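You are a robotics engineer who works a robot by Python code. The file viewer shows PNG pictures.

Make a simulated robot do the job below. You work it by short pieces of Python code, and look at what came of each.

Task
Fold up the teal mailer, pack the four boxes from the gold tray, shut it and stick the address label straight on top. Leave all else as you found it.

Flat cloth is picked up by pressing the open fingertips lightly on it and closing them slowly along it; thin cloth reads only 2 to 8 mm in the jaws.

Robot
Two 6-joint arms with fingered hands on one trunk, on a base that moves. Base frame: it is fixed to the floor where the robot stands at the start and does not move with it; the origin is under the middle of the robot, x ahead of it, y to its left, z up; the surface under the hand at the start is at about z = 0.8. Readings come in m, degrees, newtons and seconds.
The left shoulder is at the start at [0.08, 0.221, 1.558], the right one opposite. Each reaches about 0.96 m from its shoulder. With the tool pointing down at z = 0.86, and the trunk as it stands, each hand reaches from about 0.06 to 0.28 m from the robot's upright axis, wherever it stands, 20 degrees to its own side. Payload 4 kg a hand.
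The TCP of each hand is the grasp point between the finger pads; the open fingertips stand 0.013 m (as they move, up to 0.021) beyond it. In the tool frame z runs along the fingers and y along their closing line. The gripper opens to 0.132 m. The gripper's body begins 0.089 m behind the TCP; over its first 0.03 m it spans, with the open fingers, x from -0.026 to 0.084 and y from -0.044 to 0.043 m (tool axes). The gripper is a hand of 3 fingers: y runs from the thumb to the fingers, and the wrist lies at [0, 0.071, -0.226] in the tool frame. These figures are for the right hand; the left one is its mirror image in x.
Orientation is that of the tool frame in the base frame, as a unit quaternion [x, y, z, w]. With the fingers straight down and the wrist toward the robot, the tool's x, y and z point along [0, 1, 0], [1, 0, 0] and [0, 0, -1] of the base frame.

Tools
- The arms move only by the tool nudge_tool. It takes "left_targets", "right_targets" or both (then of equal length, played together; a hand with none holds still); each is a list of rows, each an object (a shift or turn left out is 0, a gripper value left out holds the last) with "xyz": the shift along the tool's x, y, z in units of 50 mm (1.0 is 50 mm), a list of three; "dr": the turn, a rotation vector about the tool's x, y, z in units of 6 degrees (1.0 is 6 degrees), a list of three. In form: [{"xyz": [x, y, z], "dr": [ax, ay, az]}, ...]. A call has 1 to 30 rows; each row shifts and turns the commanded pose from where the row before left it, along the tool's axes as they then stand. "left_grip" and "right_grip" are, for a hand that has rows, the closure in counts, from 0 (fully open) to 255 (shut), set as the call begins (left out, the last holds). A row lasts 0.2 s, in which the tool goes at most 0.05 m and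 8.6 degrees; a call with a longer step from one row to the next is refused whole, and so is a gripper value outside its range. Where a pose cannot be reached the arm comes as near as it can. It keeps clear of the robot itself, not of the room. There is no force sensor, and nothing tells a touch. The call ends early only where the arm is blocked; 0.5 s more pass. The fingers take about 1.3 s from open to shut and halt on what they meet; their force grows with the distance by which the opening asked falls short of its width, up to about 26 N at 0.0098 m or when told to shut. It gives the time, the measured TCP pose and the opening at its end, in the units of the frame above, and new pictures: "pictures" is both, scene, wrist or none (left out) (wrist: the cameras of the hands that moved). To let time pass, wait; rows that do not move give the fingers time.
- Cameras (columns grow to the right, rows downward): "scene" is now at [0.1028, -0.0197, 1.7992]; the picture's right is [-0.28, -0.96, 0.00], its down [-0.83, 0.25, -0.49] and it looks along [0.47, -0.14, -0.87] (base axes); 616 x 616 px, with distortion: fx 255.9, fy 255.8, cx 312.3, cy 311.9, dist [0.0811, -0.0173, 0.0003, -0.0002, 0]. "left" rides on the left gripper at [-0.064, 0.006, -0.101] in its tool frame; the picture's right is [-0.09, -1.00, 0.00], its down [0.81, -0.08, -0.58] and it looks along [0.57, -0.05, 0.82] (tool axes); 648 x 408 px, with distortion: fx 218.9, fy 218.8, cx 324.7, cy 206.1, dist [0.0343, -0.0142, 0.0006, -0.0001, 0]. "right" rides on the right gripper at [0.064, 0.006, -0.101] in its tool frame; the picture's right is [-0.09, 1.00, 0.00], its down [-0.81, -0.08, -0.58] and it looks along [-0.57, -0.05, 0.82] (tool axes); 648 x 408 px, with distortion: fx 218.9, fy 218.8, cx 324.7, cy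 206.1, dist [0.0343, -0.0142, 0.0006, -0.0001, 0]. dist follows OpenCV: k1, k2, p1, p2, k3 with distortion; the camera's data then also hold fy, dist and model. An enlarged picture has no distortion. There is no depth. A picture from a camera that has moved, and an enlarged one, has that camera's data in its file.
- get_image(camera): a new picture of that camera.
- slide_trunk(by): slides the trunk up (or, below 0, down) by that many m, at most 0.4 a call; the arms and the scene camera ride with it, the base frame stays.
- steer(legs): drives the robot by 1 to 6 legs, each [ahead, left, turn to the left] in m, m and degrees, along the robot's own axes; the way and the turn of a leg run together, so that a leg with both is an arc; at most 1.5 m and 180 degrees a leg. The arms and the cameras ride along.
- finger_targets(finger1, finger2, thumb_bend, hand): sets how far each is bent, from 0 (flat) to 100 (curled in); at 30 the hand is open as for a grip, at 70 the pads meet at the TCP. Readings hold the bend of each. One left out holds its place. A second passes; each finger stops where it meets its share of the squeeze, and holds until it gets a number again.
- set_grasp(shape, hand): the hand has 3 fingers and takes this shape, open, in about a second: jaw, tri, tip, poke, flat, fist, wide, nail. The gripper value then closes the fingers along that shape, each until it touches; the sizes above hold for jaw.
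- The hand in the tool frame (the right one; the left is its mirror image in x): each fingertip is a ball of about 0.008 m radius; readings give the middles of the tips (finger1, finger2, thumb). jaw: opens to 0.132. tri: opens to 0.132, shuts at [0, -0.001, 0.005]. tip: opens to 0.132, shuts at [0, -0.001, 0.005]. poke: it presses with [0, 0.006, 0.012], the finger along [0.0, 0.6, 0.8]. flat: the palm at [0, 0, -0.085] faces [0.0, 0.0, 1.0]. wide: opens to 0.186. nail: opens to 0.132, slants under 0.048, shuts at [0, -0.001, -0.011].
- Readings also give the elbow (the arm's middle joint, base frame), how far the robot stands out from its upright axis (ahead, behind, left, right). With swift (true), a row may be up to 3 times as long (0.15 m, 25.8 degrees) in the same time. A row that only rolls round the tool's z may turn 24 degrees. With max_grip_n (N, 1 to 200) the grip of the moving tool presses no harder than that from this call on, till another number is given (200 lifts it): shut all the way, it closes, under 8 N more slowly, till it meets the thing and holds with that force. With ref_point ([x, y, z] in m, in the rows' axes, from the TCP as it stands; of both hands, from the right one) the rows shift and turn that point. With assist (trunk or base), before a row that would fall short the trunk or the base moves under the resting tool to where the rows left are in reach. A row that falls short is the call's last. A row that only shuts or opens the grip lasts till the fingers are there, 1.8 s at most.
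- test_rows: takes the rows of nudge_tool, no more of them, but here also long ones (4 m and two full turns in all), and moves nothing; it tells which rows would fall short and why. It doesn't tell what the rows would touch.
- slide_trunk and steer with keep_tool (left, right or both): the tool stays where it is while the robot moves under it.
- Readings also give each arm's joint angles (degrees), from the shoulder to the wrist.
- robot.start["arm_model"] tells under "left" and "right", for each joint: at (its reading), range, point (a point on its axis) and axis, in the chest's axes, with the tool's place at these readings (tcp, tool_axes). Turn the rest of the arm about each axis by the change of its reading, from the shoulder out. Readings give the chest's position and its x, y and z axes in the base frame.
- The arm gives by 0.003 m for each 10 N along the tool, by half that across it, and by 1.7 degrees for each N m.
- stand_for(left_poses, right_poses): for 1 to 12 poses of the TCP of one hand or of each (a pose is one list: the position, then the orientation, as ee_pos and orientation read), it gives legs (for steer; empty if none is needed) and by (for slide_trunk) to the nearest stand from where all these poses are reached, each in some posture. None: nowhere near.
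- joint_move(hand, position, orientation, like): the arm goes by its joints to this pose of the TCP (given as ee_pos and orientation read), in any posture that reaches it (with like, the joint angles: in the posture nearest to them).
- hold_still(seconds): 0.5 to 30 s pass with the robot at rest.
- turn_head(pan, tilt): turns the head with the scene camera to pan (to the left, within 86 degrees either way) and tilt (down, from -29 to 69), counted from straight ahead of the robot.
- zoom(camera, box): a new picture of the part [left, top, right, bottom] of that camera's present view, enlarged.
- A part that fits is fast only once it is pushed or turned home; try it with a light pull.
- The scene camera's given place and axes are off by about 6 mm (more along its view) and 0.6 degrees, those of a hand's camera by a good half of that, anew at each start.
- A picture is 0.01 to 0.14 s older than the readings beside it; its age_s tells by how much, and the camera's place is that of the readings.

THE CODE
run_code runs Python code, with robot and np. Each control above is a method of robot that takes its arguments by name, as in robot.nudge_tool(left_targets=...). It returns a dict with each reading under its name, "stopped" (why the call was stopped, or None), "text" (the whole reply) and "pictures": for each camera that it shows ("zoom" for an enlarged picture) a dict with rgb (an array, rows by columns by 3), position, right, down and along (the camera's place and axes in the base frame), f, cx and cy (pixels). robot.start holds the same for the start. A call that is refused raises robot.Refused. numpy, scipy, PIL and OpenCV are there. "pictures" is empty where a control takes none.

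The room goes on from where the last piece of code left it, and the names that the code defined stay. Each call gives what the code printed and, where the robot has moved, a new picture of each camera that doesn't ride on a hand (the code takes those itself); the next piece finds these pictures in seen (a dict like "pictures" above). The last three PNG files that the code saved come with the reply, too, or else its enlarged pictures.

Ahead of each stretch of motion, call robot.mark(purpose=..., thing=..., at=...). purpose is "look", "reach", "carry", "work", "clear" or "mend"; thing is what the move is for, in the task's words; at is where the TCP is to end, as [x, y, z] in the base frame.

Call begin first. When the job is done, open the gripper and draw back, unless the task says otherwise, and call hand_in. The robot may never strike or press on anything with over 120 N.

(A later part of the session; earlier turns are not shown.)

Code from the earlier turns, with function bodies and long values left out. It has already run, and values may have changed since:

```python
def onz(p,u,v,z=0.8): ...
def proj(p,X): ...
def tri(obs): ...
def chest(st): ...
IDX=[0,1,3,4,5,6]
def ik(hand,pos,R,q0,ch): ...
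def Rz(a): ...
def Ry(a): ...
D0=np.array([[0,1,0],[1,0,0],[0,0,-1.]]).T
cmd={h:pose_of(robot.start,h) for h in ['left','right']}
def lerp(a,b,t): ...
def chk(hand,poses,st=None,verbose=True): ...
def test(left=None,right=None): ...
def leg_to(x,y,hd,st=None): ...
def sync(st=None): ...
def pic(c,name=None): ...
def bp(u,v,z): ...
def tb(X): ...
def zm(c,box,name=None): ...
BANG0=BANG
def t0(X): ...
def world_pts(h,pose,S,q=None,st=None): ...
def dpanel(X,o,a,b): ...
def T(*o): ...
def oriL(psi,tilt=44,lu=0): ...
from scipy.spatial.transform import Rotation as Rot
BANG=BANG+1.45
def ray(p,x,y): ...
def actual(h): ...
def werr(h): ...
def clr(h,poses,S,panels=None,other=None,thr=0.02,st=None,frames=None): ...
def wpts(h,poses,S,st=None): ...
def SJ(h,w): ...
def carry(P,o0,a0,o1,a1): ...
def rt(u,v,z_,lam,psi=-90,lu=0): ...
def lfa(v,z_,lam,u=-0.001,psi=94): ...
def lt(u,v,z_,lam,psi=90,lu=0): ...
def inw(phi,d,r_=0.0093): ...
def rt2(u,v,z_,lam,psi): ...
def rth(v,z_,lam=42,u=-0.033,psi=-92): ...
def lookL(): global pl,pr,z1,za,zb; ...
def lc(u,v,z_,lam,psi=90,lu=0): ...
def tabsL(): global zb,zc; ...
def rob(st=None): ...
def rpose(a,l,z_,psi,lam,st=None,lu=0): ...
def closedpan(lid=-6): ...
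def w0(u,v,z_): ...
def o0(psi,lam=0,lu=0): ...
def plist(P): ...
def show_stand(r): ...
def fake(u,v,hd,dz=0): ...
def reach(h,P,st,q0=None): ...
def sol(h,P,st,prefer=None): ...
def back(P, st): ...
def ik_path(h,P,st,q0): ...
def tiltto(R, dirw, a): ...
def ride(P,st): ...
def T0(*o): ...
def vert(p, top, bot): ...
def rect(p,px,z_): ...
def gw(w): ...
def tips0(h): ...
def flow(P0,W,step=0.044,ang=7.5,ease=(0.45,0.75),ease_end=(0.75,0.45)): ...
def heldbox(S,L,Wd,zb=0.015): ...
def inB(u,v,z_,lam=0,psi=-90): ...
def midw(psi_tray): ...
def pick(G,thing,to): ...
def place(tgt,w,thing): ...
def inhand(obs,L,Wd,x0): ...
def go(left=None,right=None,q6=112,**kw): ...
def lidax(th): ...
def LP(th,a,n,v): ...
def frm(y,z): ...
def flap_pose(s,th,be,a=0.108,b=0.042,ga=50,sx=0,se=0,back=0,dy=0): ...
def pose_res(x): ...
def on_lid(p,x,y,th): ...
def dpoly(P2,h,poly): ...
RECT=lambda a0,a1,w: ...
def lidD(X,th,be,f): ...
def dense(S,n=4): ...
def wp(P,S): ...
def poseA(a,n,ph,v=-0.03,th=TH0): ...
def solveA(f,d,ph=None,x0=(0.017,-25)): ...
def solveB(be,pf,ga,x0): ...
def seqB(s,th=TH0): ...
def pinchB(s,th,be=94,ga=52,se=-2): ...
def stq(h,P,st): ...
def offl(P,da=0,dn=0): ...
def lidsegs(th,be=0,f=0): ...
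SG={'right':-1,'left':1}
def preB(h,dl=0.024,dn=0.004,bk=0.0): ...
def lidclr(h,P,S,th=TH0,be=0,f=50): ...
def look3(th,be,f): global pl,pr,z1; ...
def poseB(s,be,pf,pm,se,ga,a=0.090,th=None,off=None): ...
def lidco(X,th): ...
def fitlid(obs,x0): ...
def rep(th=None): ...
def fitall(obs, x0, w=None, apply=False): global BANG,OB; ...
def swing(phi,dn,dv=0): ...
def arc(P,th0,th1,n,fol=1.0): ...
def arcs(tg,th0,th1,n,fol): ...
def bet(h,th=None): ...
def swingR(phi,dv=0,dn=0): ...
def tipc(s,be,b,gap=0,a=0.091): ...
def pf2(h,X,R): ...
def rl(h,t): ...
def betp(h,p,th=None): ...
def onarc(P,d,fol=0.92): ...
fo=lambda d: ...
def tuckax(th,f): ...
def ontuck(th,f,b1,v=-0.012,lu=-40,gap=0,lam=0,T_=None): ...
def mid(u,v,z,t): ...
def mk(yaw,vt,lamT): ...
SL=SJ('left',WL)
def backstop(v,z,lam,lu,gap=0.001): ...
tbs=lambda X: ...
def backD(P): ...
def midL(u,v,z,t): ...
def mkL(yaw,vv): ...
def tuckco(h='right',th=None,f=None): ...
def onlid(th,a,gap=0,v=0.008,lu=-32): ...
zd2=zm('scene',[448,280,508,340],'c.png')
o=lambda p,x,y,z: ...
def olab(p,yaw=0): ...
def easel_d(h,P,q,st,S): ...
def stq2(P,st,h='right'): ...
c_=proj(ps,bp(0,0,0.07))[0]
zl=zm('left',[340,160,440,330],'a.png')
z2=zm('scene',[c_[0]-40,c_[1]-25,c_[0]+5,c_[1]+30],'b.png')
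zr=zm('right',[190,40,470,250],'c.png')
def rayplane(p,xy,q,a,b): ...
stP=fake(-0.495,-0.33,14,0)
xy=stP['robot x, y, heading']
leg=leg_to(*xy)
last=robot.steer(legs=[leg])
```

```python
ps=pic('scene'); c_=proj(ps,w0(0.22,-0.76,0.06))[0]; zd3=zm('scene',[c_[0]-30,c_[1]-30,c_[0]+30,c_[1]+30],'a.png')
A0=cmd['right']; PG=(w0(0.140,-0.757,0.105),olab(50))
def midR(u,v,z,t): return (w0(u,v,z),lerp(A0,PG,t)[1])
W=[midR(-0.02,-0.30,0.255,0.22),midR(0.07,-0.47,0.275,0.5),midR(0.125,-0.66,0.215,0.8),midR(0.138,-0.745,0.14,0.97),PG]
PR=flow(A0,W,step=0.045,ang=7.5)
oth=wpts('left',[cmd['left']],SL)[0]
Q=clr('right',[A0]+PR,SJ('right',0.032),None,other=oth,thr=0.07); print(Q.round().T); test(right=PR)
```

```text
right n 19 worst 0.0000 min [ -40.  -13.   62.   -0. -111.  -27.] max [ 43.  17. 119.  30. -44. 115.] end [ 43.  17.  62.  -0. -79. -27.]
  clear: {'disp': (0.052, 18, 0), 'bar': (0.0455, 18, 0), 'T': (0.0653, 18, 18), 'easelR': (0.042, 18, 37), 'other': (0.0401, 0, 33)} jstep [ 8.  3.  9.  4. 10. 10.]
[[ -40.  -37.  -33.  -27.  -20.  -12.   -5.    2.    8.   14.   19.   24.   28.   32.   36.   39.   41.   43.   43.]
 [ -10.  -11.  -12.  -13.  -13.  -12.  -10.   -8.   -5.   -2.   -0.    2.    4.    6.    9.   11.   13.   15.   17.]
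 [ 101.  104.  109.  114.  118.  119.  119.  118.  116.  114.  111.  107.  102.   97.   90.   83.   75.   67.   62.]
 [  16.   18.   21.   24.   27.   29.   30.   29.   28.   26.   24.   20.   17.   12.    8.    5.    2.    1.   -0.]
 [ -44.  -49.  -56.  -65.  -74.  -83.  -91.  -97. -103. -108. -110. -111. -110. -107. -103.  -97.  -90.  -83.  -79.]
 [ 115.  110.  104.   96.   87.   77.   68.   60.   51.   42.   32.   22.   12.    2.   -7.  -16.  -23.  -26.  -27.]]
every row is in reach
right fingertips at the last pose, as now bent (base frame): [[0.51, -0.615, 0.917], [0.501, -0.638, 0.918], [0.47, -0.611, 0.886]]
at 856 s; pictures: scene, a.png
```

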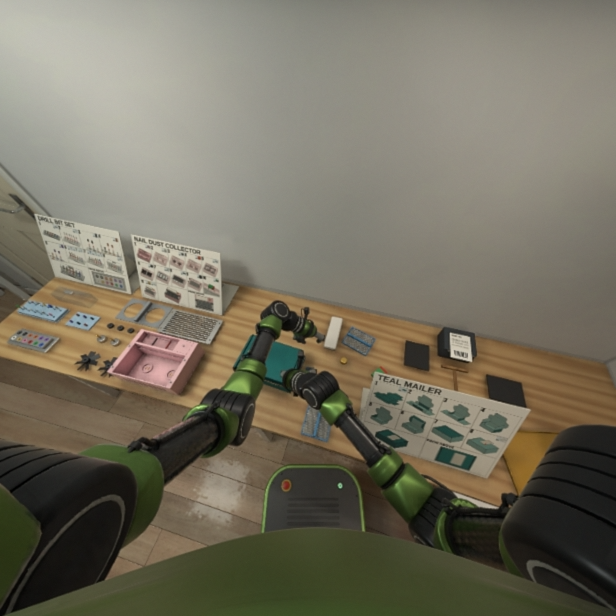

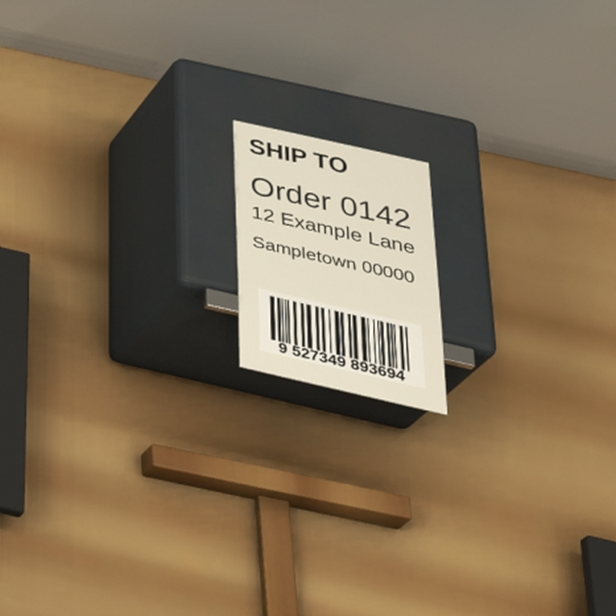

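```python
for nm,xy in dict(FL=(233,121),FR=(428,163),NL=(240,368),NR=(447,415)).items(): print(nm,o(zd3,*xy,0.078))
VW=Rz(BANG0)@np.array([0,1.,0])
def midR(u,v,z,t,k): return (w0(u,v,z),Rot.from_rotvec(-np.radians(k)*VW).as_matrix()@lerp(A0,PG,t)[1])
W=[midR(-0.01,-0.30,0.255,0.22,7),midR(0.085,-0.47,0.275,0.5,13),midR(0.135,-0.66,0.215,0.8,11),midR(0.140,-0.745,0.14,0.97,2),PG]
PR=flow(A0,W,step=0.045,ang=7.5)
Q=clr('right',[A0]+PR,SJ('right',0.045),None,other=oth,thr=0.07); print(Q[:,4].round())
robot.mark(purpose='reach',thing='address label',at=list(map(float,PG[0])))
r=go(right=PR,right_grip=gw(0.045),lim=0.7); print(last['right_fingertips'])
pr=pic('right','b.png'); ps=pic('scene'); zd4=zm('scene',[c_[0]-40,c_[1]-30,c_[0]+40,c_[1]+50],'a.png')
```

```text
FL [ 0.2887 -0.7247  0.078 ]
FR [ 0.2874 -0.8004  0.078 ]
NL [ 0.1744 -0.722   0.078 ]
NR [ 0.1732 -0.7977  0.078 ]
right n 19 worst 0.0000 min [-40. -15.  62.  -0. -94. -27.] max [ 43.  17. 119.  27. -44. 115.] end [ 43.  17.  62.  -0. -79. -27.]
  clear: {'disp': (0.0513, 18, 0), 'bar': (0.0457, 18, 0), 'T': (0.0608, 18, 18), 'easelR': (0.042, 18, 37), 'other': (0.0401, 0, 33)} jstep [ 7.  4.  9.  4.  7. 11.]
[-44. -48. -53. -60. -67. -73. -79. -84. -89. -92. -94. -94. -94. -93. -92. -90. -87. -82. -79.]
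left [ 0.6348 -0.0563  0.9414] err [ 0.5 -3.6  0.2] 0.1deg w 0.0397 bend [58.0, 58.0, 58.0] q [-11.2, 20.1, 0.0, 61.3, 51.7, -77.0, 73.9]
right [ 0.4865 -0.6188  0.9061] err [ 0.8 -1.9  1.1] 0.4deg w 0.0449 bend [56.0, 56.0, 56.0] q [43.5, 16.1, 0.0, 63.4, 0.3, -79.4, -27.5]
t 860.8 stopped None
[[0.0116, 0.0299, 0.0052], [-0.0125, 0.0298, 0.0058], [0.0003, -0.0324, 0.0045]]
at 861 s; pictures: scene, b.png, a.png
```

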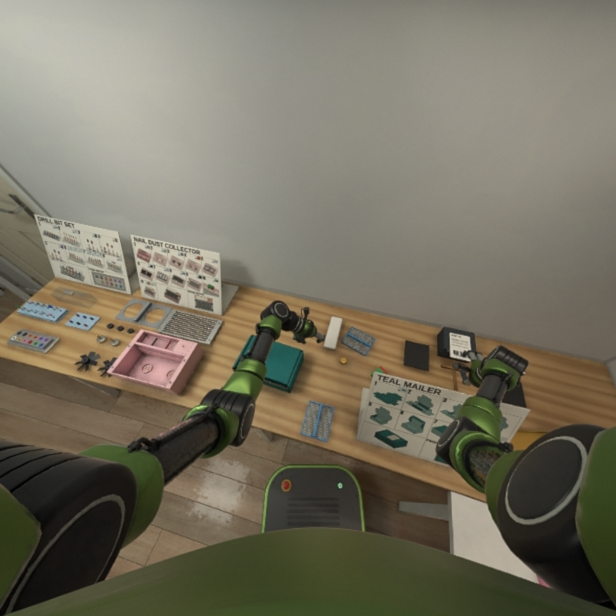

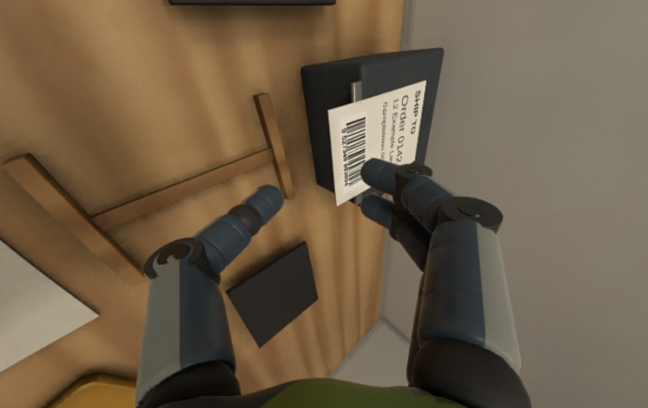

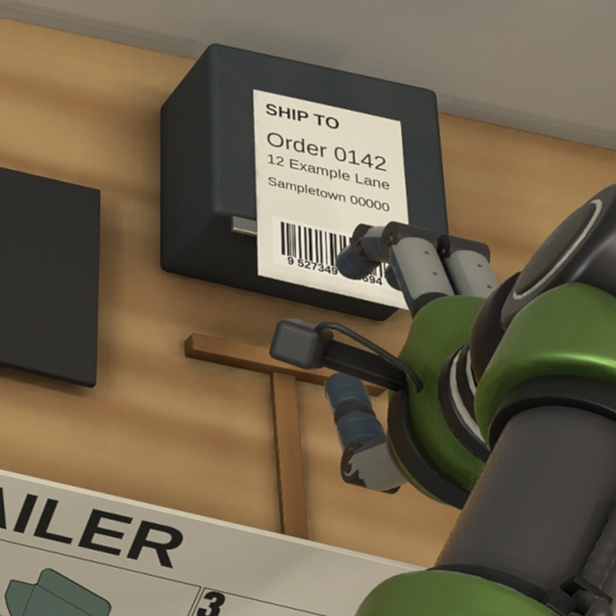

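```python
zr=zm('right',[300,60,450,220],'a.png')
```

```text
at 861 s; pictures: a.png
```

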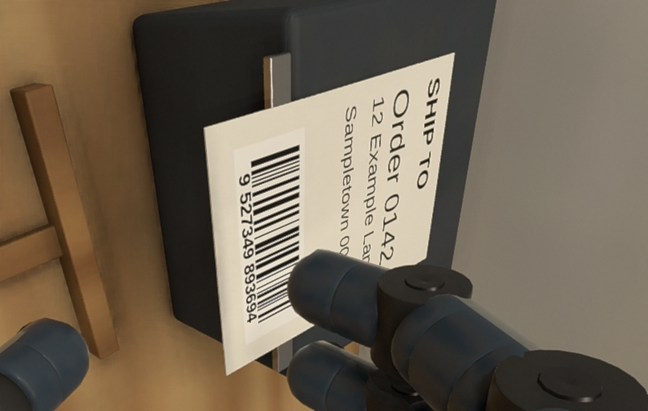

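```python
print('NL',T0((zr,204,127),(zd3,240,368)),T0((zr,204,127),(zd2,310,344)))
print('NR',T0((zr,227,376),(zd3,447,415)),T0((zr,227,376),(zd2,505,342)))
print('FL',T0((zr,455,52),(zd3,233,121)),T0((zr,455,52),(zd2,210,116)))
print('bar front-left top',T0((zr,271,56),(zd3,206,305)),'bar low',[o(zr,264,57,z) for z in (0.073,0.075)])
for z in (0.076,0.078,0.08):
    a,b,c=o(zr,204,127,z),o(zr,227,376,z),o(zr,455,52,z); print(z,a,b,c,np.linalg.norm(a-b).round(4),np.linalg.norm(a-c).round(4))
P,R=actual('right'); print(t0(P),t0(np.array(last['right_fingertips'])@R.T+P))
```

```text
NL (array([ 0.1718, -0.7203,  0.0833]), 0.0007) (array([ 0.1768, -0.7224,  0.0762]), 0.0012)
NR (array([ 0.1728, -0.7962,  0.0803]), 0.0009) (array([ 0.1603, -0.78  ,  0.0968]), 0.0003)
FL (array([ 0.2874, -0.7242,  0.08  ]), 0.0003) (array([ 0.2888, -0.7241,  0.0786]), 0.0009)
bar front-left top (array([ 0.1985, -0.7101,  0.08  ]), 0.0006) bar low [array([ 0.2038, -0.7118,  0.073 ]), array([ 0.2017, -0.7114,  0.075 ])]
0.076 [ 0.1785 -0.723   0.076 ] [ 0.1772 -0.8001  0.076 ] [ 0.295  -0.7257  0.076 ] 0.0771 0.1165
0.078 [ 0.1768 -0.7224  0.078 ] [ 0.1756 -0.7982  0.078 ] [ 0.2913 -0.7251  0.078 ] 0.0758 0.1145
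0.08 [ 0.1751 -0.7218  0.08  ] [ 0.174  -0.7963  0.08  ] [ 0.2877 -0.7245  0.08  ] 0.0745 0.1126
[[ 0.1415 -0.7585  0.1061]] [[ 0.1681 -0.7478  0.1214]
 [ 0.1676 -0.7719  0.1208]
 [ 0.1196 -0.7574  0.0818]]
at 861 s; pictures: none, as the robot has not moved
```

```python
LY=-1.2; RG=olab(44); G=(w0(0.192,-0.7598,0.0792)-RG@np.array([0,0,0.0045]),RG)
Gc=(G[0]-np.array([0.0004,-0.001,0.0006]),G[1])
PR=[lerp(cmd['right'],Gc,t) for t in (0.2,0.5,0.78,0.94,1)]
Q=clr('right',[cmd['right']]+PR,SJ('right',0.045),None,thr=0.05); test(right=PR)
r=go(right=PR); P,R=actual('right'); print(t0(P),t0(G[0]),t0(np.array(last['right_fingertips'])@R.T+P))
pr=pic('right'); zr=zm('right',[240,90,450,260],'a.png')
```

```text
right n 6 worst 0.0000 min [ 42.  17.  44.  -0. -79. -28.] max [ 43.  25.  62.   3. -63. -27.] end [ 42.  25.  44.   3. -63. -28.]
  clear: {'bench': (0.0475, 5, 18), 'disp': (0.0154, 5, 0), 'bar': (0.0155, 5, 9), 'T': (0.0355, 5, 18), 'easelR': (0.0322, 4, 37)} jstep [0. 2. 5. 1. 5. 0.]
every row is in reach
right fingertips at the last pose, as now bent (base frame): [[0.557, -0.635, 0.901], [0.548, -0.658, 0.9], [0.512, -0.63, 0.857]]
left [ 0.6348 -0.0562  0.9414] err [ 0.5 -3.5  0.2] 0.1deg w 0.0397 bend [58.0, 58.0, 58.0] q [-11.2, 20.1, 0.0, 61.4, 51.7, -77.0, 74.0]
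right [ 0.5288 -0.6377  0.8833] err [-1.  -1.8  1.6] 0.3deg w 0.0449 bend [56.0, 56.0, 56.0] q [42.2, 23.7, 0.0, 45.8, 3.1, -64.1, -28.0]
t 862.4 stopped None
[[ 0.1877 -0.761   0.0833]] [[ 0.1888 -0.7597  0.0823]] [[ 0.2126 -0.75    0.1012]
 [ 0.2123 -0.7741  0.1006]
 [ 0.1684 -0.7602  0.0569]]
at 862 s; pictures: scene, a.png
```

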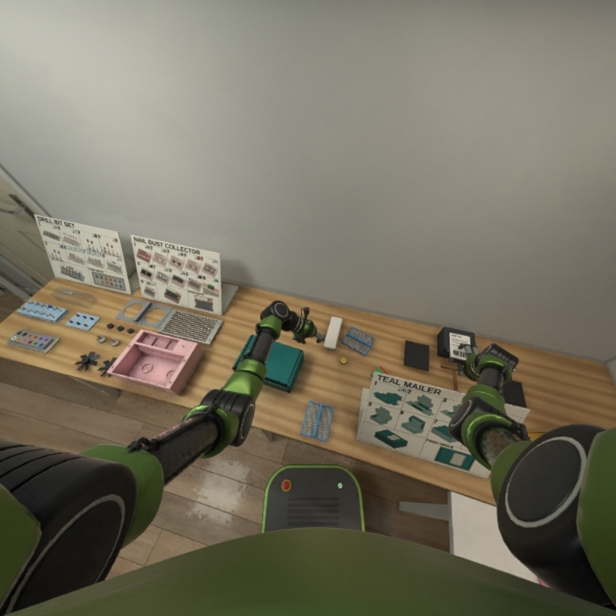

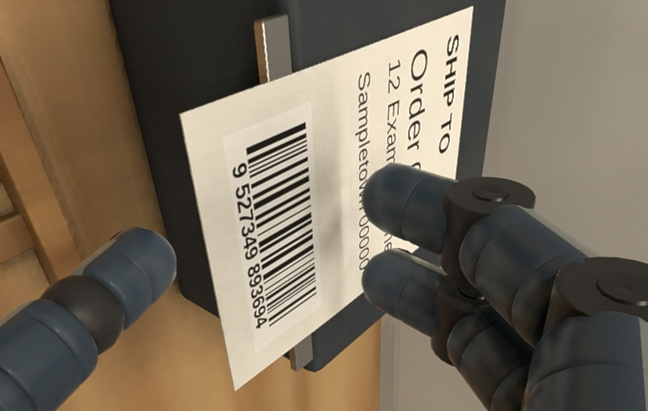

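```python
for z in (0.078,0.079): 
    a,b,c=o(zr,180,114,z),o(zr,235,391,z),o(zr,473,6,z); print(z,a,b,c,np.linalg.norm(a-b).round(4),np.linalg.norm(a-c).round(4))
G2=(cmd['right'][0]+Rz(BANG0)@np.array([0.001,0.0005,0]),cmd['right'][1])
r=go(right=[G2]*5,right_grip=255,max_grip_n=8); P,R=actual('right'); print(t0(P),t0(np.array(last['right_fingertips'])@R.T+P),last['right_fingertips'],werr('right'))
pr=pic('right'); zr=zm('right',[240,90,450,260],'a.png'); zd4=zm('scene',[c_[0]-40,c_[1]-30,c_[0]+40,c_[1]+50],'b.png')
```

```text
0.078 [ 0.1748 -0.722   0.078 ] [ 0.1733 -0.7963  0.078 ] [ 0.2869 -0.7245  0.078 ] 0.0743 0.1121
0.079 [ 0.1741 -0.7216  0.079 ] [ 0.1727 -0.795   0.079 ] [ 0.2848 -0.7241  0.079 ] 0.0734 0.1107
left [ 0.6347 -0.0562  0.9415] err [ 0.4 -3.5  0.3] 0.1deg w 0.0397 bend [58.0, 58.0, 58.0] q [-11.2, 20.1, 0.0, 61.4, 51.7, -77.0, 74.0]
right [ 0.5314 -0.6367  0.8825] err [ 0.5 -0.9  0.8] 0.1deg w 0.0019 bend [69.0, 69.0, 69.0] q [42.0, 23.7, 0.0, 45.8, 3.1, -64.1, -27.8]
t 864.0 stopped None
[[ 0.1898 -0.7591  0.0825]] [[ 0.2003 -0.7478  0.0859]
 [ 0.2    -0.7712  0.0838]
 [ 0.1837 -0.7586  0.0707]] [[0.0116, 0.0096, 0.005], [-0.0118, 0.0082, 0.0066], [0.0004, -0.0128, 0.0038]] (array([ 0.8, -0.6,  0.8]), array([ 0.04,  0.01, -0.04]))
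at 864 s; pictures: scene, a.png, b.png
```

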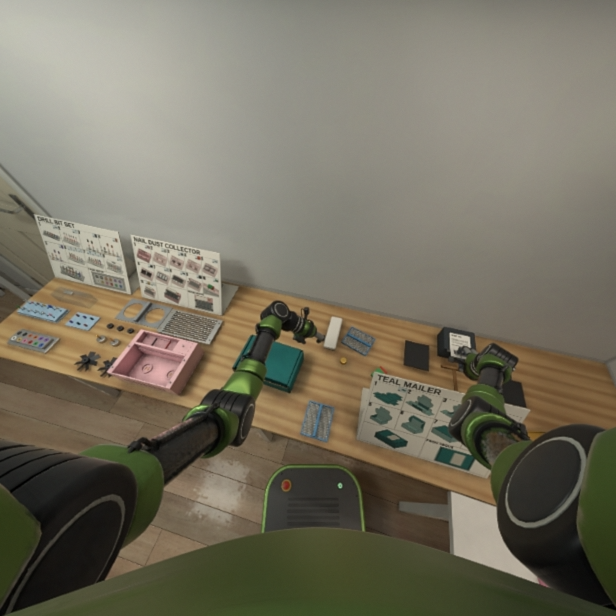

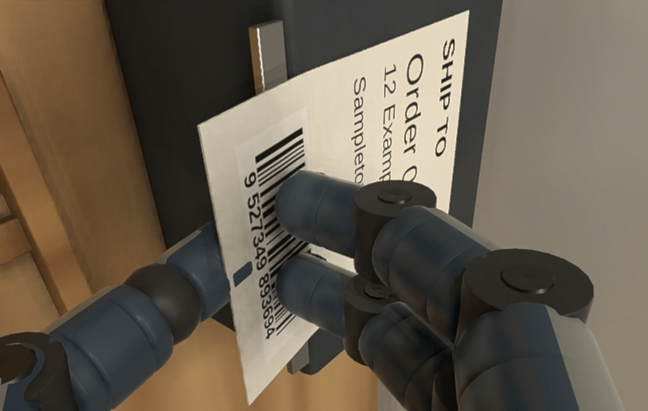

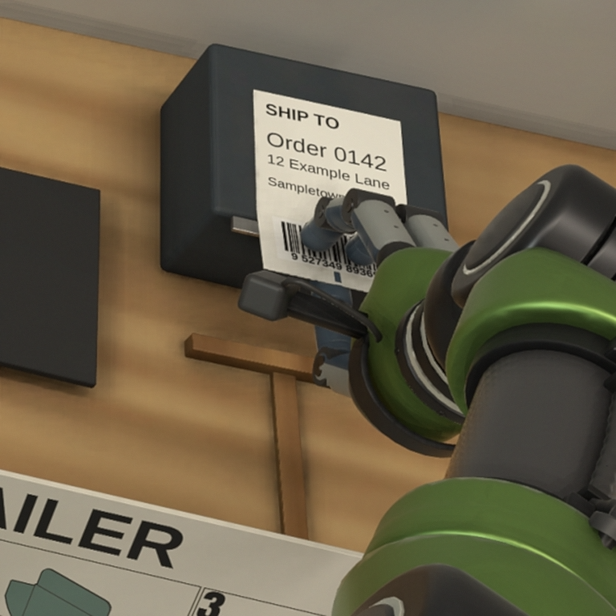

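```python
def sw(P,du=0,dv=0,dz=0): return (P[0]+Rz(BANG0)@np.array([du,dv,dz]),P[1])
G3=cmd['right']
PR=[sw(G3,0.3*d,0,d) for d in (0.002,0.006,0.012,0.019,0.026,0.03)]
robot.mark(purpose='carry',thing='address label',at=list(map(float,PR[-1][0])))
r=go(right=PR); P,R=actual('right'); print(t0(P),last['right_fingertips'],werr('right'))
pr=pic('right'); zr=zm('right',[240,60,470,260],'a.png'); zd4=zm('scene',[c_[0]-40,c_[1]-40,c_[0]+40,c_[1]+40],'b.png')
```

```text
left [ 0.6347 -0.0562  0.9415] err [ 0.4 -3.5  0.3] 0.1deg w 0.0397 bend [58.0, 58.0, 58.0] q [-11.2, 20.1, 0.0, 61.4, 51.7, -77.0, 74.0]
right [ 0.5379 -0.6402  0.9114] err [-1.4 -1.2 -0.3] 0.1deg w 0.0001 bend [71.0, 71.0, 72.0] q [41.5, 22.5, 0.0, 53.1, 2.9, -70.2, -27.0]
t 865.8 stopped None
[[ 0.1971 -0.7601  0.1114]] [[0.0118, 0.0071, 0.0049], [-0.0127, 0.0049, 0.0051], [0.0003, -0.0068, 0.0026]] (array([-0.8, -1.7, -0.3]), array([ 0.06,  0.05, -0.1 ]))
at 866 s; pictures: scene, a.png, b.png
```

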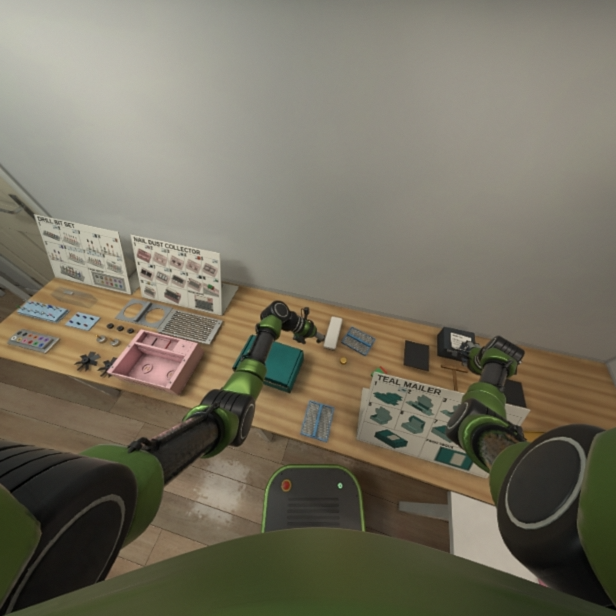

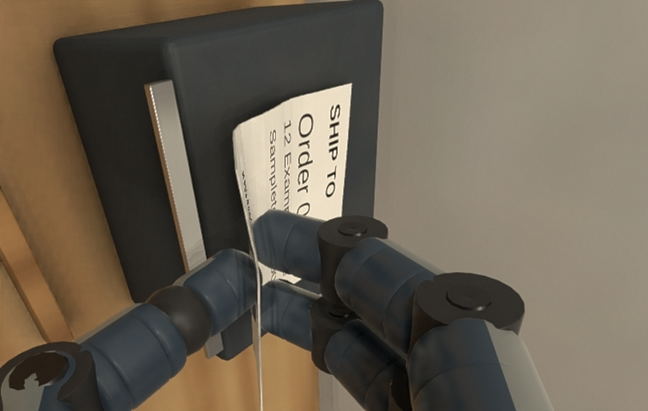

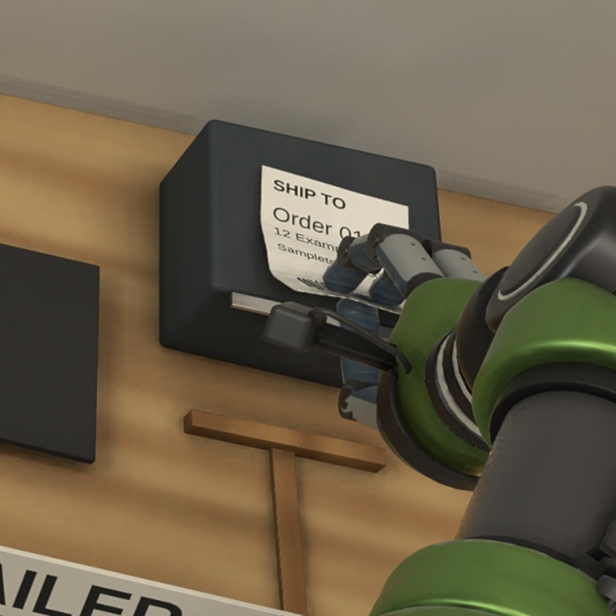

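```python
G4=cmd['right']
PR=[sw(G4,0.3*min(d,0.04),0,d) for d in (0.004,0.011,0.019,0.027,0.035,0.044,0.054,0.063,0.068)]
r=go(right=PR); P,R=actual('right'); print(t0(P),last['right_fingertips'],werr('right'))
pr=pic('right','c.png'); zr=zm('right',[240,20,470,260],'a.png'); zd4=zm('scene',[c_[0]-40,c_[1]-45,c_[0]+45,c_[1]+40],'b.png')
```

```text
left [ 0.6348 -0.0563  0.9414] err [ 0.5 -3.6  0.2] 0.1deg w 0.0397 bend [58.0, 58.0, 58.0] q [-11.2, 20.1, 0.0, 61.4, 51.7, -77.0, 74.0]
right [ 0.5493 -0.6459  0.9819] err [-1.2 -2.6  2.2] 0.1deg w 0.0001 bend [71.0, 71.0, 72.0] q [40.9, 21.1, 0.0, 66.9, 2.7, -82.7, -25.8]
t 868.0 stopped None
[[ 0.2098 -0.7613  0.1819]] [[0.0118, 0.0071, 0.0049], [-0.0127, 0.0049, 0.0051], [0.0003, -0.0068, 0.0026]] (array([ 0. , -2.9,  2.2]), array([ 0.06,  0.05, -0.1 ]))
at 868 s; pictures: scene, c.png, a.png, b.png
```

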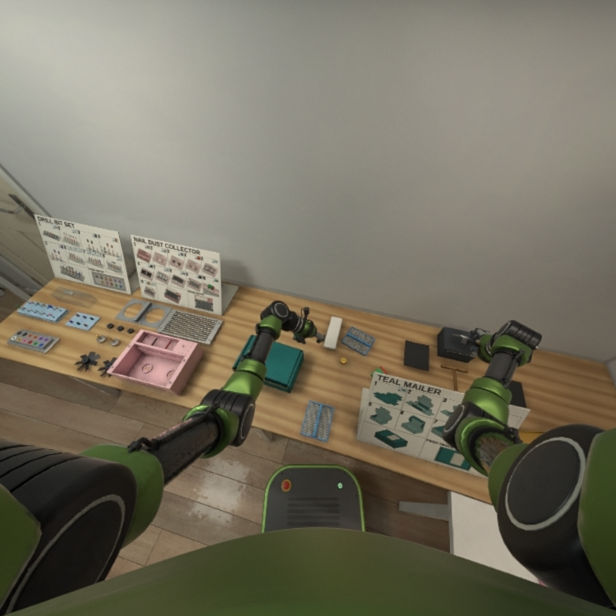

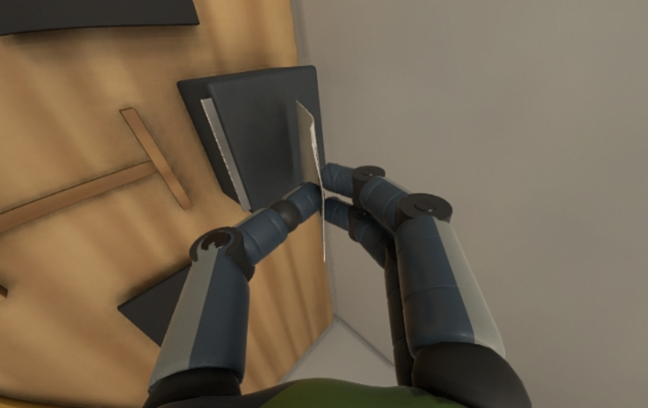

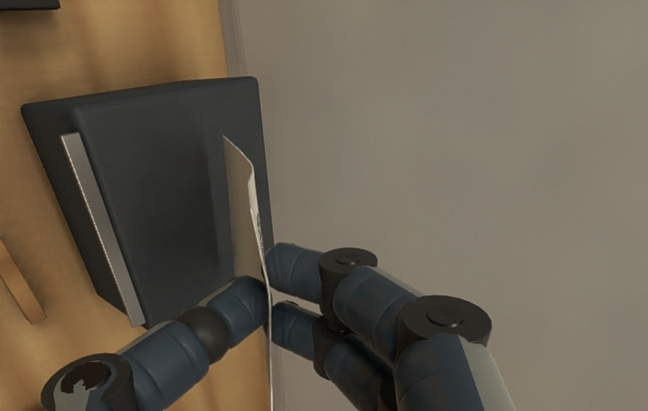

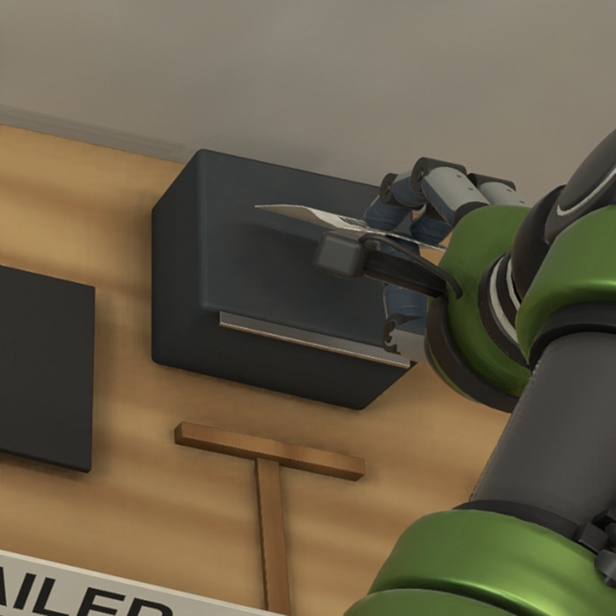

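```python
P,R=actual('right')
tool=lambda X:(R.T@(np.array(X)-P)).round(4)
X,e=tri([(zr,223,135),(zd4,255,206)]); print('far-left',tool(X),e,t0(X))
zr2=zm('right',[270,90,370,280],'a.png'); z5=zm('scene',[c_[0]-12,c_[1]-28,c_[0]+28,c_[1]+5],'b.png')
for p_ in (pr,zd4): print(tool(p_['position']))
```

```text
far-left [ 0.0386 -0.0202  0.0982] [0.0003033319796909681, 0.0003033319796911115] [[ 0.2672 -0.7239  0.0991]]
[ 0.0696  0.0075 -0.1052]
[ 0.4443  0.1842 -1.0246]
at 868 s; pictures: a.png, b.png
```

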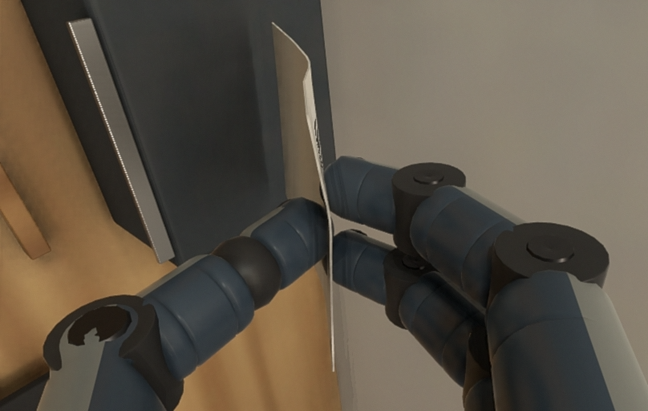

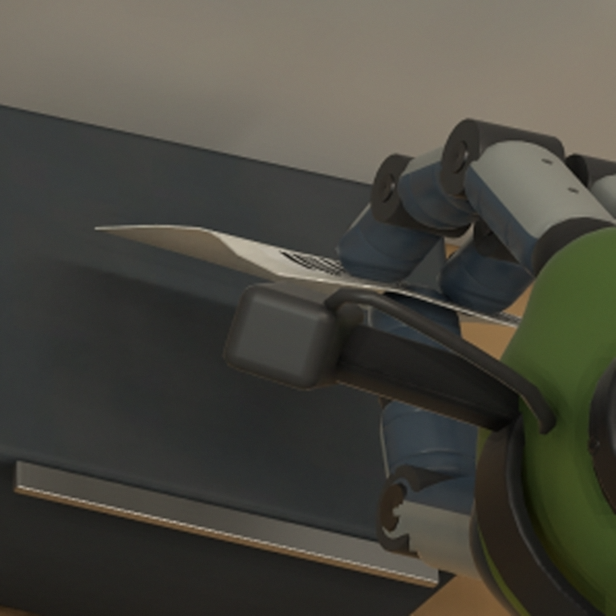

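```python
d=ray(zr2,333,372); oo=np.array(zr2['position']); dt=R.T@d; ot=R.T@(oo-P); print('near-left',(ot+dt*(0.038-ot[0])/dt[0]).round(4))
def oplace(p,yaw=0): return Rz(BANG+yaw)@Ry(-(90-p))@D0
def solR(P,st):
    c,A=chest(st); d=A.T@(P[0]-c)-np.array([0.074,-0.221,0]); q1=-np.degrees(np.arctan2(d[1],d[0]))
    q,e=ik('right',P[0],P[1],[q1,10,0,80,-60,-70,40],chest(st)); return q[IDX].round().astype(int).tolist(),round(e,4)
x0,y0,_=t0(rob()[0])[0]; h0=rob()[1]-BANG0
for nm,(su,sv,hd) in (('here',(x0,y0,h0)),('front',(-0.505,-0.045,-1.7)),('mid',(-0.505,-0.17,0))):
  for dz in (0,-0.1):
    st=fake(su,sv,hd,dz); print(nm,dz)
    print('  R',[solR((bp(u,-0.019,z),oplace(p)),st) for u,z,p in ((-0.012,0.15,28),(-0.032,0.10,38),(-0.065,0.10,38))])
    print('  L',[sol('left',(bp(u,v,0.085),oriL(90,0,-10)),st)[:1] for u,v in ((0.055,-0.019),(-0.04,-0.019))])
```

```text
near-left [ 0.038   0.0045 -0.0779]
here 0
  R [([-57, 29, 42, -23, -67, 84], 0.0), ([-56, 35, 27, -13, -59, 81], 0.0), ([-59, 31, 33, -13, -63, 84], 0.0)]
  L [[[0, 22, 51, 41, -82, 58]], [[5, 6, 74, 40, -90, 59]]]
here -0.1
  R [([-57, 23, 69, -21, -86, 76], 0.0), ([-56, 24, 63, -12, -84, 76], 0.0), ([-59, 23, 65, -12, -86, 79], 0.0)]
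  L [[[0, 18, 75, 41, -97, 71]], [[5, 3, 93, 41, -103, 70]]]
front 0
  R [([-47, -5, 88, -18, -69, 54], 0.0), ([-46, -3, 82, -9, -71, 51], 0.0), ([-50, -6, 85, -10, -72, 55], 0.0)]
  L [[[-17, 13, 64, 41, -63, 86]], [[-21, -2, 83, 40, -63, 92]]]
front -0.1
  R [([-47, -7, 106, -17, -85, 49], 0.0), ([-46, -6, 101, -9, -88, 48], 0.0), ([-50, -9, 104, -10, -88, 52], 0.0)]
  L [[[-17, 10, 85, 37, -77, 98]], [[-21, -4, 101, 36, -77, 103]]]
mid 0
  R [([-58, 9, 71, -20, -71, 67], 0.0), ([-56, 12, 64, -11, -70, 64], 0.0), ([-60, 9, 67, -11, -72, 68], 0.0)]
  L [[[-3, 10, 68, 42, -74, 75]], [[-3, -5, 86, 42, -77, 76]]]
mid -0.1
  R [([-58, 7, 90, -19, -87, 61], 0.0), ([-56, 8, 85, -10, -88, 61], 0.0), ([-60, 6, 88, -11, -89, 64], 0.0)]
  L [[[-3, 7, 89, 40, -88, 86]], [[-3, -7, 105, 40, -89, 87]]]
at 868 s; pictures: none, as the robot has not moved
```

```python
print('near-right',(ot+dt*(-0.038-ot[0])/dt[0]).round(4))
LABS=np.array([[x_,y_,z_,0.003] for x_ in (-0.038,0,0.038) for y_,z_ in ((0,-0.012),(-0.003,0.03),(-0.011,0.065),(-0.025,0.097))])
SRL=np.r_[SJ('right',0.001),LABS]
A0=cmd['right']; HV=(bp(-0.018,-0.019,0.255),oplace(28))
def midR(u,v,z,t): return (w0(u,v,z),lerp(A0,HV,t)[1])
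W=[midR(0.195,-0.70,0.225,0.3),midR(0.14,-0.53,0.27,0.7),midR(0.06,-0.32,0.275,0.95),HV]
PR=flow(A0,W,step=0.045,ang=7.5,ease=(0.3,0.6,0.85),ease_end=(0.8,0.55,0.3)); n=len(PR)
L0=cmd['left']; LW=(bp(0.085,0.105,0.235),oriL(90,8,-14))
PL=flow(L0,[(lerp(L0,LW,0.5)[0]+np.array([0,0,0.01]),lerp(L0,LW,0.5)[1]),LW],step=0.035); PL=PL+[PL[-1]]*(n-len(PL))
oth=wpts('left',PL,SL)
Q=clr('right',PR,SRL,None,other=oth,thr=0.08); print(Q.round().T); chk('left',PL); test(left=PL,right=PR)
```

```text
near-right [-0.038  -0.0027 -0.0123]
right n 20 worst 0.0000 min [-58.  -8.  70. -21. -92. -24.] max [ 40.  23. 113.   3. -83.  76.] end [-58.  23.  70. -21. -88.  76.]
  clear: {'disp': (0.0242, 0, 47), 'bar': (0.0544, 0, 39), 'easelR': (0.0392, 9, 29), 'other': (-0.0343, 19, 32)} jstep [8. 5. 9. 3. 2. 8.]
[[ 40.  38.  35.  31.  26.  20.  14.   6.  -2. -10. -18. -25. -32. -38. -44. -48. -52. -55. -57. -58.]
 [ 20.  16.  12.   7.   3.  -1.  -4.  -6.  -8.  -8.  -8.  -6.  -4.  -0.   4.   8.  13.  18.  21.  23.]
 [ 70.  77.  86.  94. 100. 105. 109. 111. 112. 113. 112. 110. 107. 103.  98.  92.  85.  78.  73.  70.]
 [  3.   3.   3.   3.   2.   0.  -1.  -4.  -6.  -9. -12. -15. -17. -18. -19. -20. -21. -21. -21. -21.]
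 [-83. -85. -87. -88. -88. -88. -88. -87. -87. -87. -88. -89. -90. -91. -92. -92. -91. -90. -88. -88.]
 [-24. -22. -19. -14.  -8.  -2.   4.  11.  19.  27.  35.  42.  49.  55.  60.  65.  69.  73.  75.  76.]]
left n 20 worst 0.0000 min [  -9.   21.   57.   48. -105.   57.] max [ 14.  33.  65.  52. -79.  73.] end [  14.   33.   57.   48. -105.   57.]
right hand would fall short: row 19, 20 (row 19: the arm would meet the other arm; short by 0.009 m and 0.0 degrees; no clear posture reaches the last pose from here; it does with the base 0.0 m ahead and 0.1 to the left and the trunk moved by -0.15; with assist the robot looks for a place from which the rows are in reach)
left fingertips at the last pose, as now bent (base frame): [[0.75, 0.193, 1.03], [0.729, 0.203, 1.025], [0.713, 0.148, 1.036]]
right fingertips at the last pose, as now bent (base frame): [[0.59, 0.116, 1.061], [0.58, 0.095, 1.059], [0.578, 0.109, 1.049]]
at 868 s; pictures: scene
```

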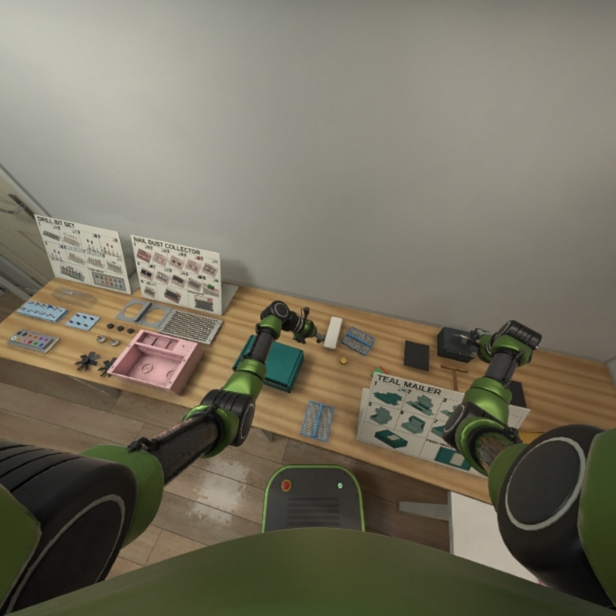

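```python
stH=fake(-0.507,-0.06,-2.5,0)
HV=(bp(-0.016,-0.019,0.195),oplace(28)); LW=(bp(0.10,0.075,0.16),oriL(90,8,-12))
HVb=back(HV,stH); LWb=back(LW,stH); print(t0(HVb[0]),t0(LWb[0]))
def midR(u,v,z,t): return (w0(u,v,z),lerp(A0,HVb,t)[1])
W=[midR(0.195,-0.70,0.23,0.25),midR(0.14,-0.53,0.285,0.6),midR(0.05,-0.34,0.265,0.9),HVb]
PR=flow(A0,W,step=0.045,ang=7.5,ease=(0.3,0.6,0.85),ease_end=(0.8,0.55,0.3)); n=len(PR)
PL=flow(L0,[LWb],step=0.03); PL=PL+[PL[-1]]*(n-len(PL))
oth=wpts('left',PL,SL)
Q=clr('right',PR,SRL,None,other=oth,thr=0.08); print(Q.round().T[:,-1]); chk('left',PL); test(left=PL,right=PR)
```

```text
[[-0.0456 -0.178   0.195 ]] [[ 0.048  -0.0617  0.16  ]]
right n 18 worst 0.0000 min [-50. -12.  69. -18. -94. -25.] max [ 40.  20. 116.   5. -77.  54.] end [-50.  -4.  95. -18. -77.  54.]
  clear: {'disp': (0.0244, 0, 39), 'bar': (0.0548, 0, 39), 'easelR': (0.0311, 10, 29), 'other': (0.0482, 17, 47)} jstep [8. 4. 8. 3. 3. 8.]
[-50.  -4.  95. -18. -77.  54.]
left n 18 worst 0.0000 min [-10.  15.  62.  49. -83.  74.] max [  2.  20.  72.  52. -78.  77.] end [  2.  15.  72.  49. -83.  77.]
every row is in reach
left fingertips at the last pose, as now bent (base frame): [[0.667, 0.088, 0.955], [0.643, 0.091, 0.95], [0.645, 0.034, 0.961]]
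right fingertips at the last pose, as now bent (base frame): [[0.528, 0.0, 1.001], [0.524, -0.024, 0.998], [0.519, -0.011, 0.989]]
at 868 s; pictures: scene
```

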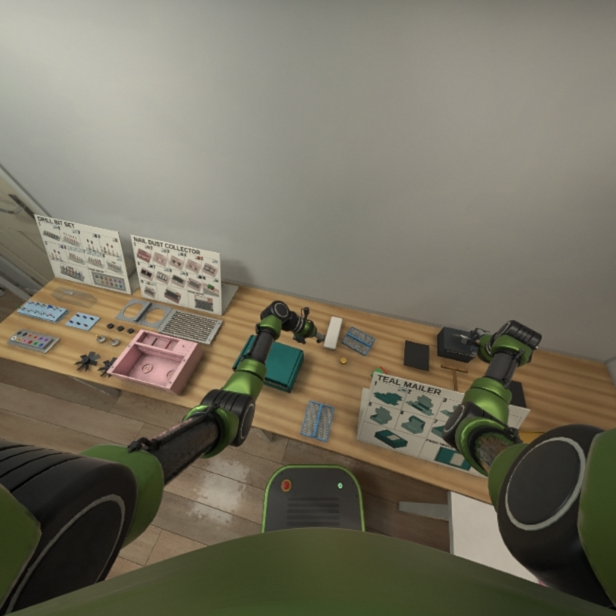

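```python
W=[midR(0.195,-0.70,0.235,0.25),midR(0.145,-0.53,0.30,0.6),midR(0.055,-0.34,0.28,0.9),HVb]
PR=flow(A0,W,step=0.045,ang=7.5,ease=(0.3,0.6,0.85),ease_end=(0.8,0.55,0.3)); n=len(PR); PL=(PL+[PL[-1]]*5)[:n]
Q=clr('right',PR,SRL,None,other=wpts('left',PL,SL),thr=0.08)
robot.mark(purpose='carry',thing='address label',at=list(map(float,HV[0])))
r=go(left=PL,right=PR,lim=0.7); print(last['right_fingertips'])
pr=pic('right','a.png')
```

```text
right n 19 worst 0.0000 min [-50. -11.  69. -18. -96. -25.] max [ 40.  20. 117.   5. -77.  54.] end [-50.  -4.  95. -18. -77.  54.]
  clear: {'disp': (0.0244, 0, 39), 'bar': (0.0548, 0, 39), 'easelR': (0.0472, 11, 29), 'other': (0.0474, 17, 47)} jstep [8. 4. 8. 3. 3. 7.]
left [0.6476 0.0628 0.9598] err [-1.2 -2.4 -0.2] 0.2deg w 0.0397 bend [58.0, 58.0, 58.0] q [1.2, 14.1, 0.0, 73.7, 49.2, -82.9, 77.3]
right [ 0.5204 -0.0094  0.9971] err [0.7 0.4 2.1] 0.4deg w 0.0001 bend [71.0, 71.0, 72.0] q [-49.9, -4.9, 0.0, 95.8, -17.7, -77.6, 53.9]
t 872.8 stopped None
[[0.0118, 0.0071, 0.0049], [-0.0127, 0.0049, 0.0051], [0.0003, -0.0068, 0.0026]]
at 873 s; pictures: scene, a.png
```

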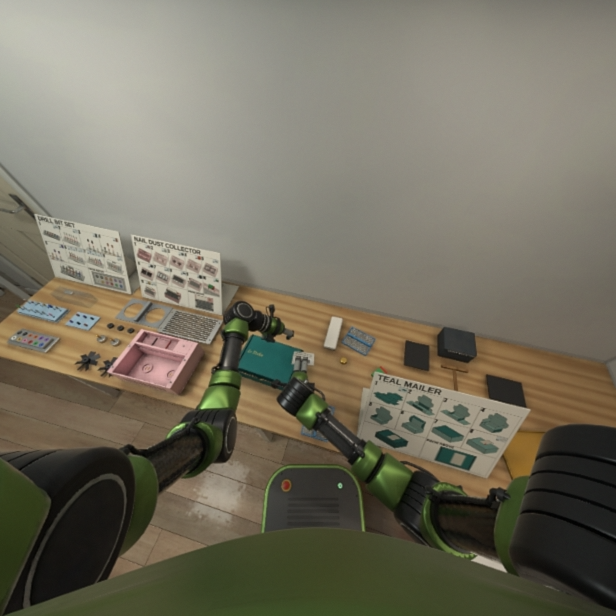

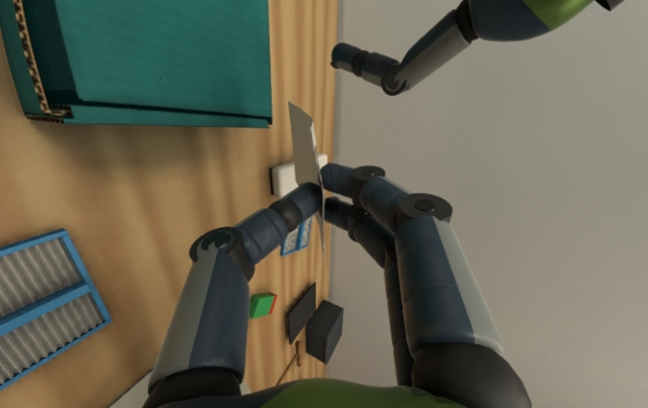

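```python
xy=stH['robot x, y, heading']; leg=leg_to(*xy); print(leg)
last=robot.steer(legs=[leg]); sync(); print(last['stopped'],last['robot x, y, heading'],xy); print(tb(cmd['right'][0]),tb(cmd['left'][0]),last['right_fingertips'])
ps=pic('scene'); c_=proj(ps,bp(0,0,0.08))[0]; z1=zm('scene',[c_[0]-45,c_[1]-45,c_[0]+45,c_[1]+45],'a.png'); pr=pic('right','b.png'); pl=pic('left','c.png')
```

```text
[0.01795647773003613, 0.27195218501576846, -16.984959747666405]
None [0.1361, 0.2579, -24.1] [np.float64(0.131176401329668), np.float64(0.26560583230648005), np.float64(-23.484959747666405)]
[-0.0137 -0.0214  0.1974] [0.1018 0.0701 0.1621] [[0.0118, 0.0071, 0.0049], [-0.0127, 0.0049, 0.0051], [0.0003, -0.0068, 0.0026]]
at 875 s; pictures: scene, a.png, b.png, c.png
```

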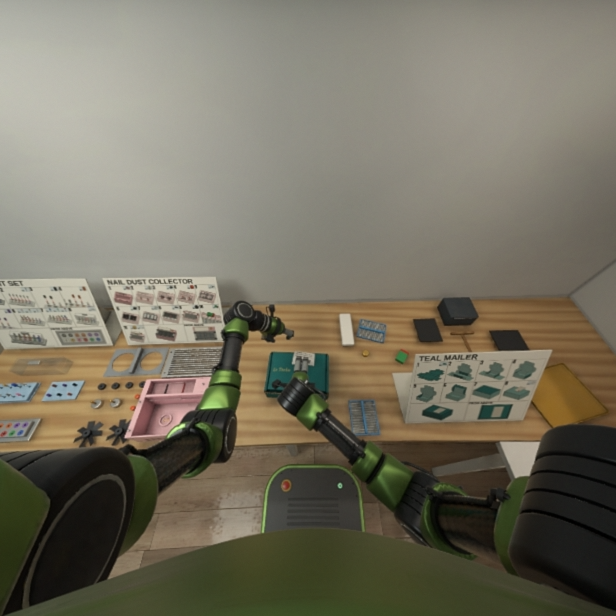

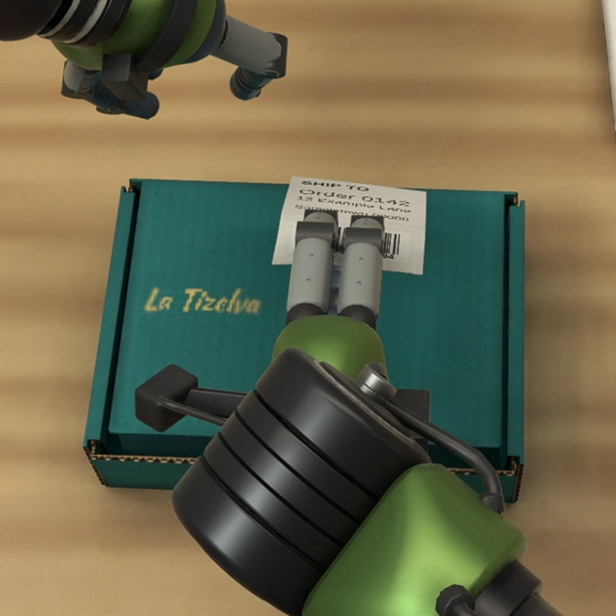

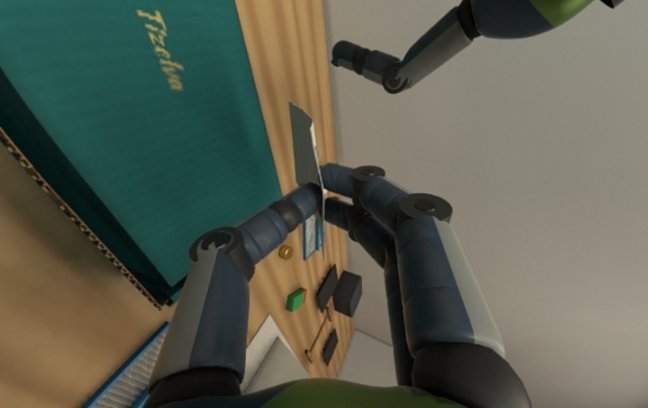

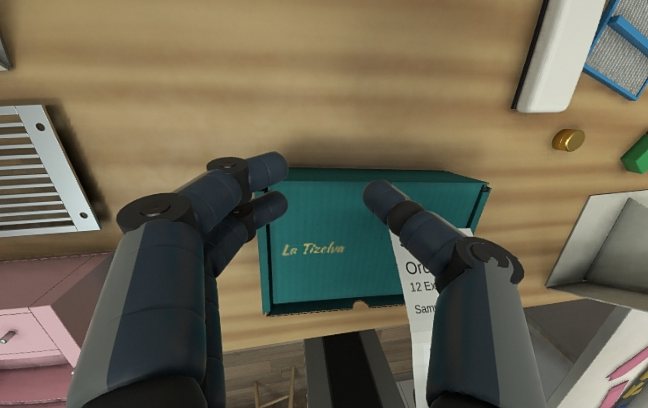

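```python
z2=zm('scene',[c_[0]-12,c_[1]-26,c_[0]+24,c_[1]+2],'a.png'); zl=zm('left',[370,160,500,330],'b.png'); zr=zm('right',[260,90,370,280],'c.png')
obs=[(z1,(121,186),('b',0.0775,0.1205,0.0755)),(z1,(525,201),('b',0.0775,-0.1205,0.0755)),(z1,(83,439),('b',-0.0775,0.1205,0.0755)),(z1,(524,458),('b',-0.0775,-0.1205,0.0755)),(z1,(103,487),('b',-0.0778,0.1185,0)),
(pl,(262,312),('b',-0.0775,0.1205,0.0755)),(pl,(491,188),('b',0.0775,-0.1205,0.0755))]
x=fitall(obs,[0,0,0,0,90,90,85],apply=True); print(BANG)
print('hinge',tb(onz(z1,130,179,0.8745)).round(4),tb(onz(z1,518,193,0.8745)).round(4),'front',tb(onz(z1,109,434,0.871)).round(4),tb(onz(z1,501,450,0.871)).round(4))
```

```text
[ 1.8  0.8 -0.4  0.  90.  90.  85. ] [[-1, -2], [1, -2], [-2, 3], [0, 2], [2, -2], [-2, 1], [0, -1]]
-26.247819880346917
hinge [0.0812 0.1153 0.0745] [ 0.0814 -0.116   0.0745] front [-0.0709  0.107   0.071 ] [-0.0709 -0.1081  0.071 ]
at 875 s; pictures: a.png, b.png, c.png
```

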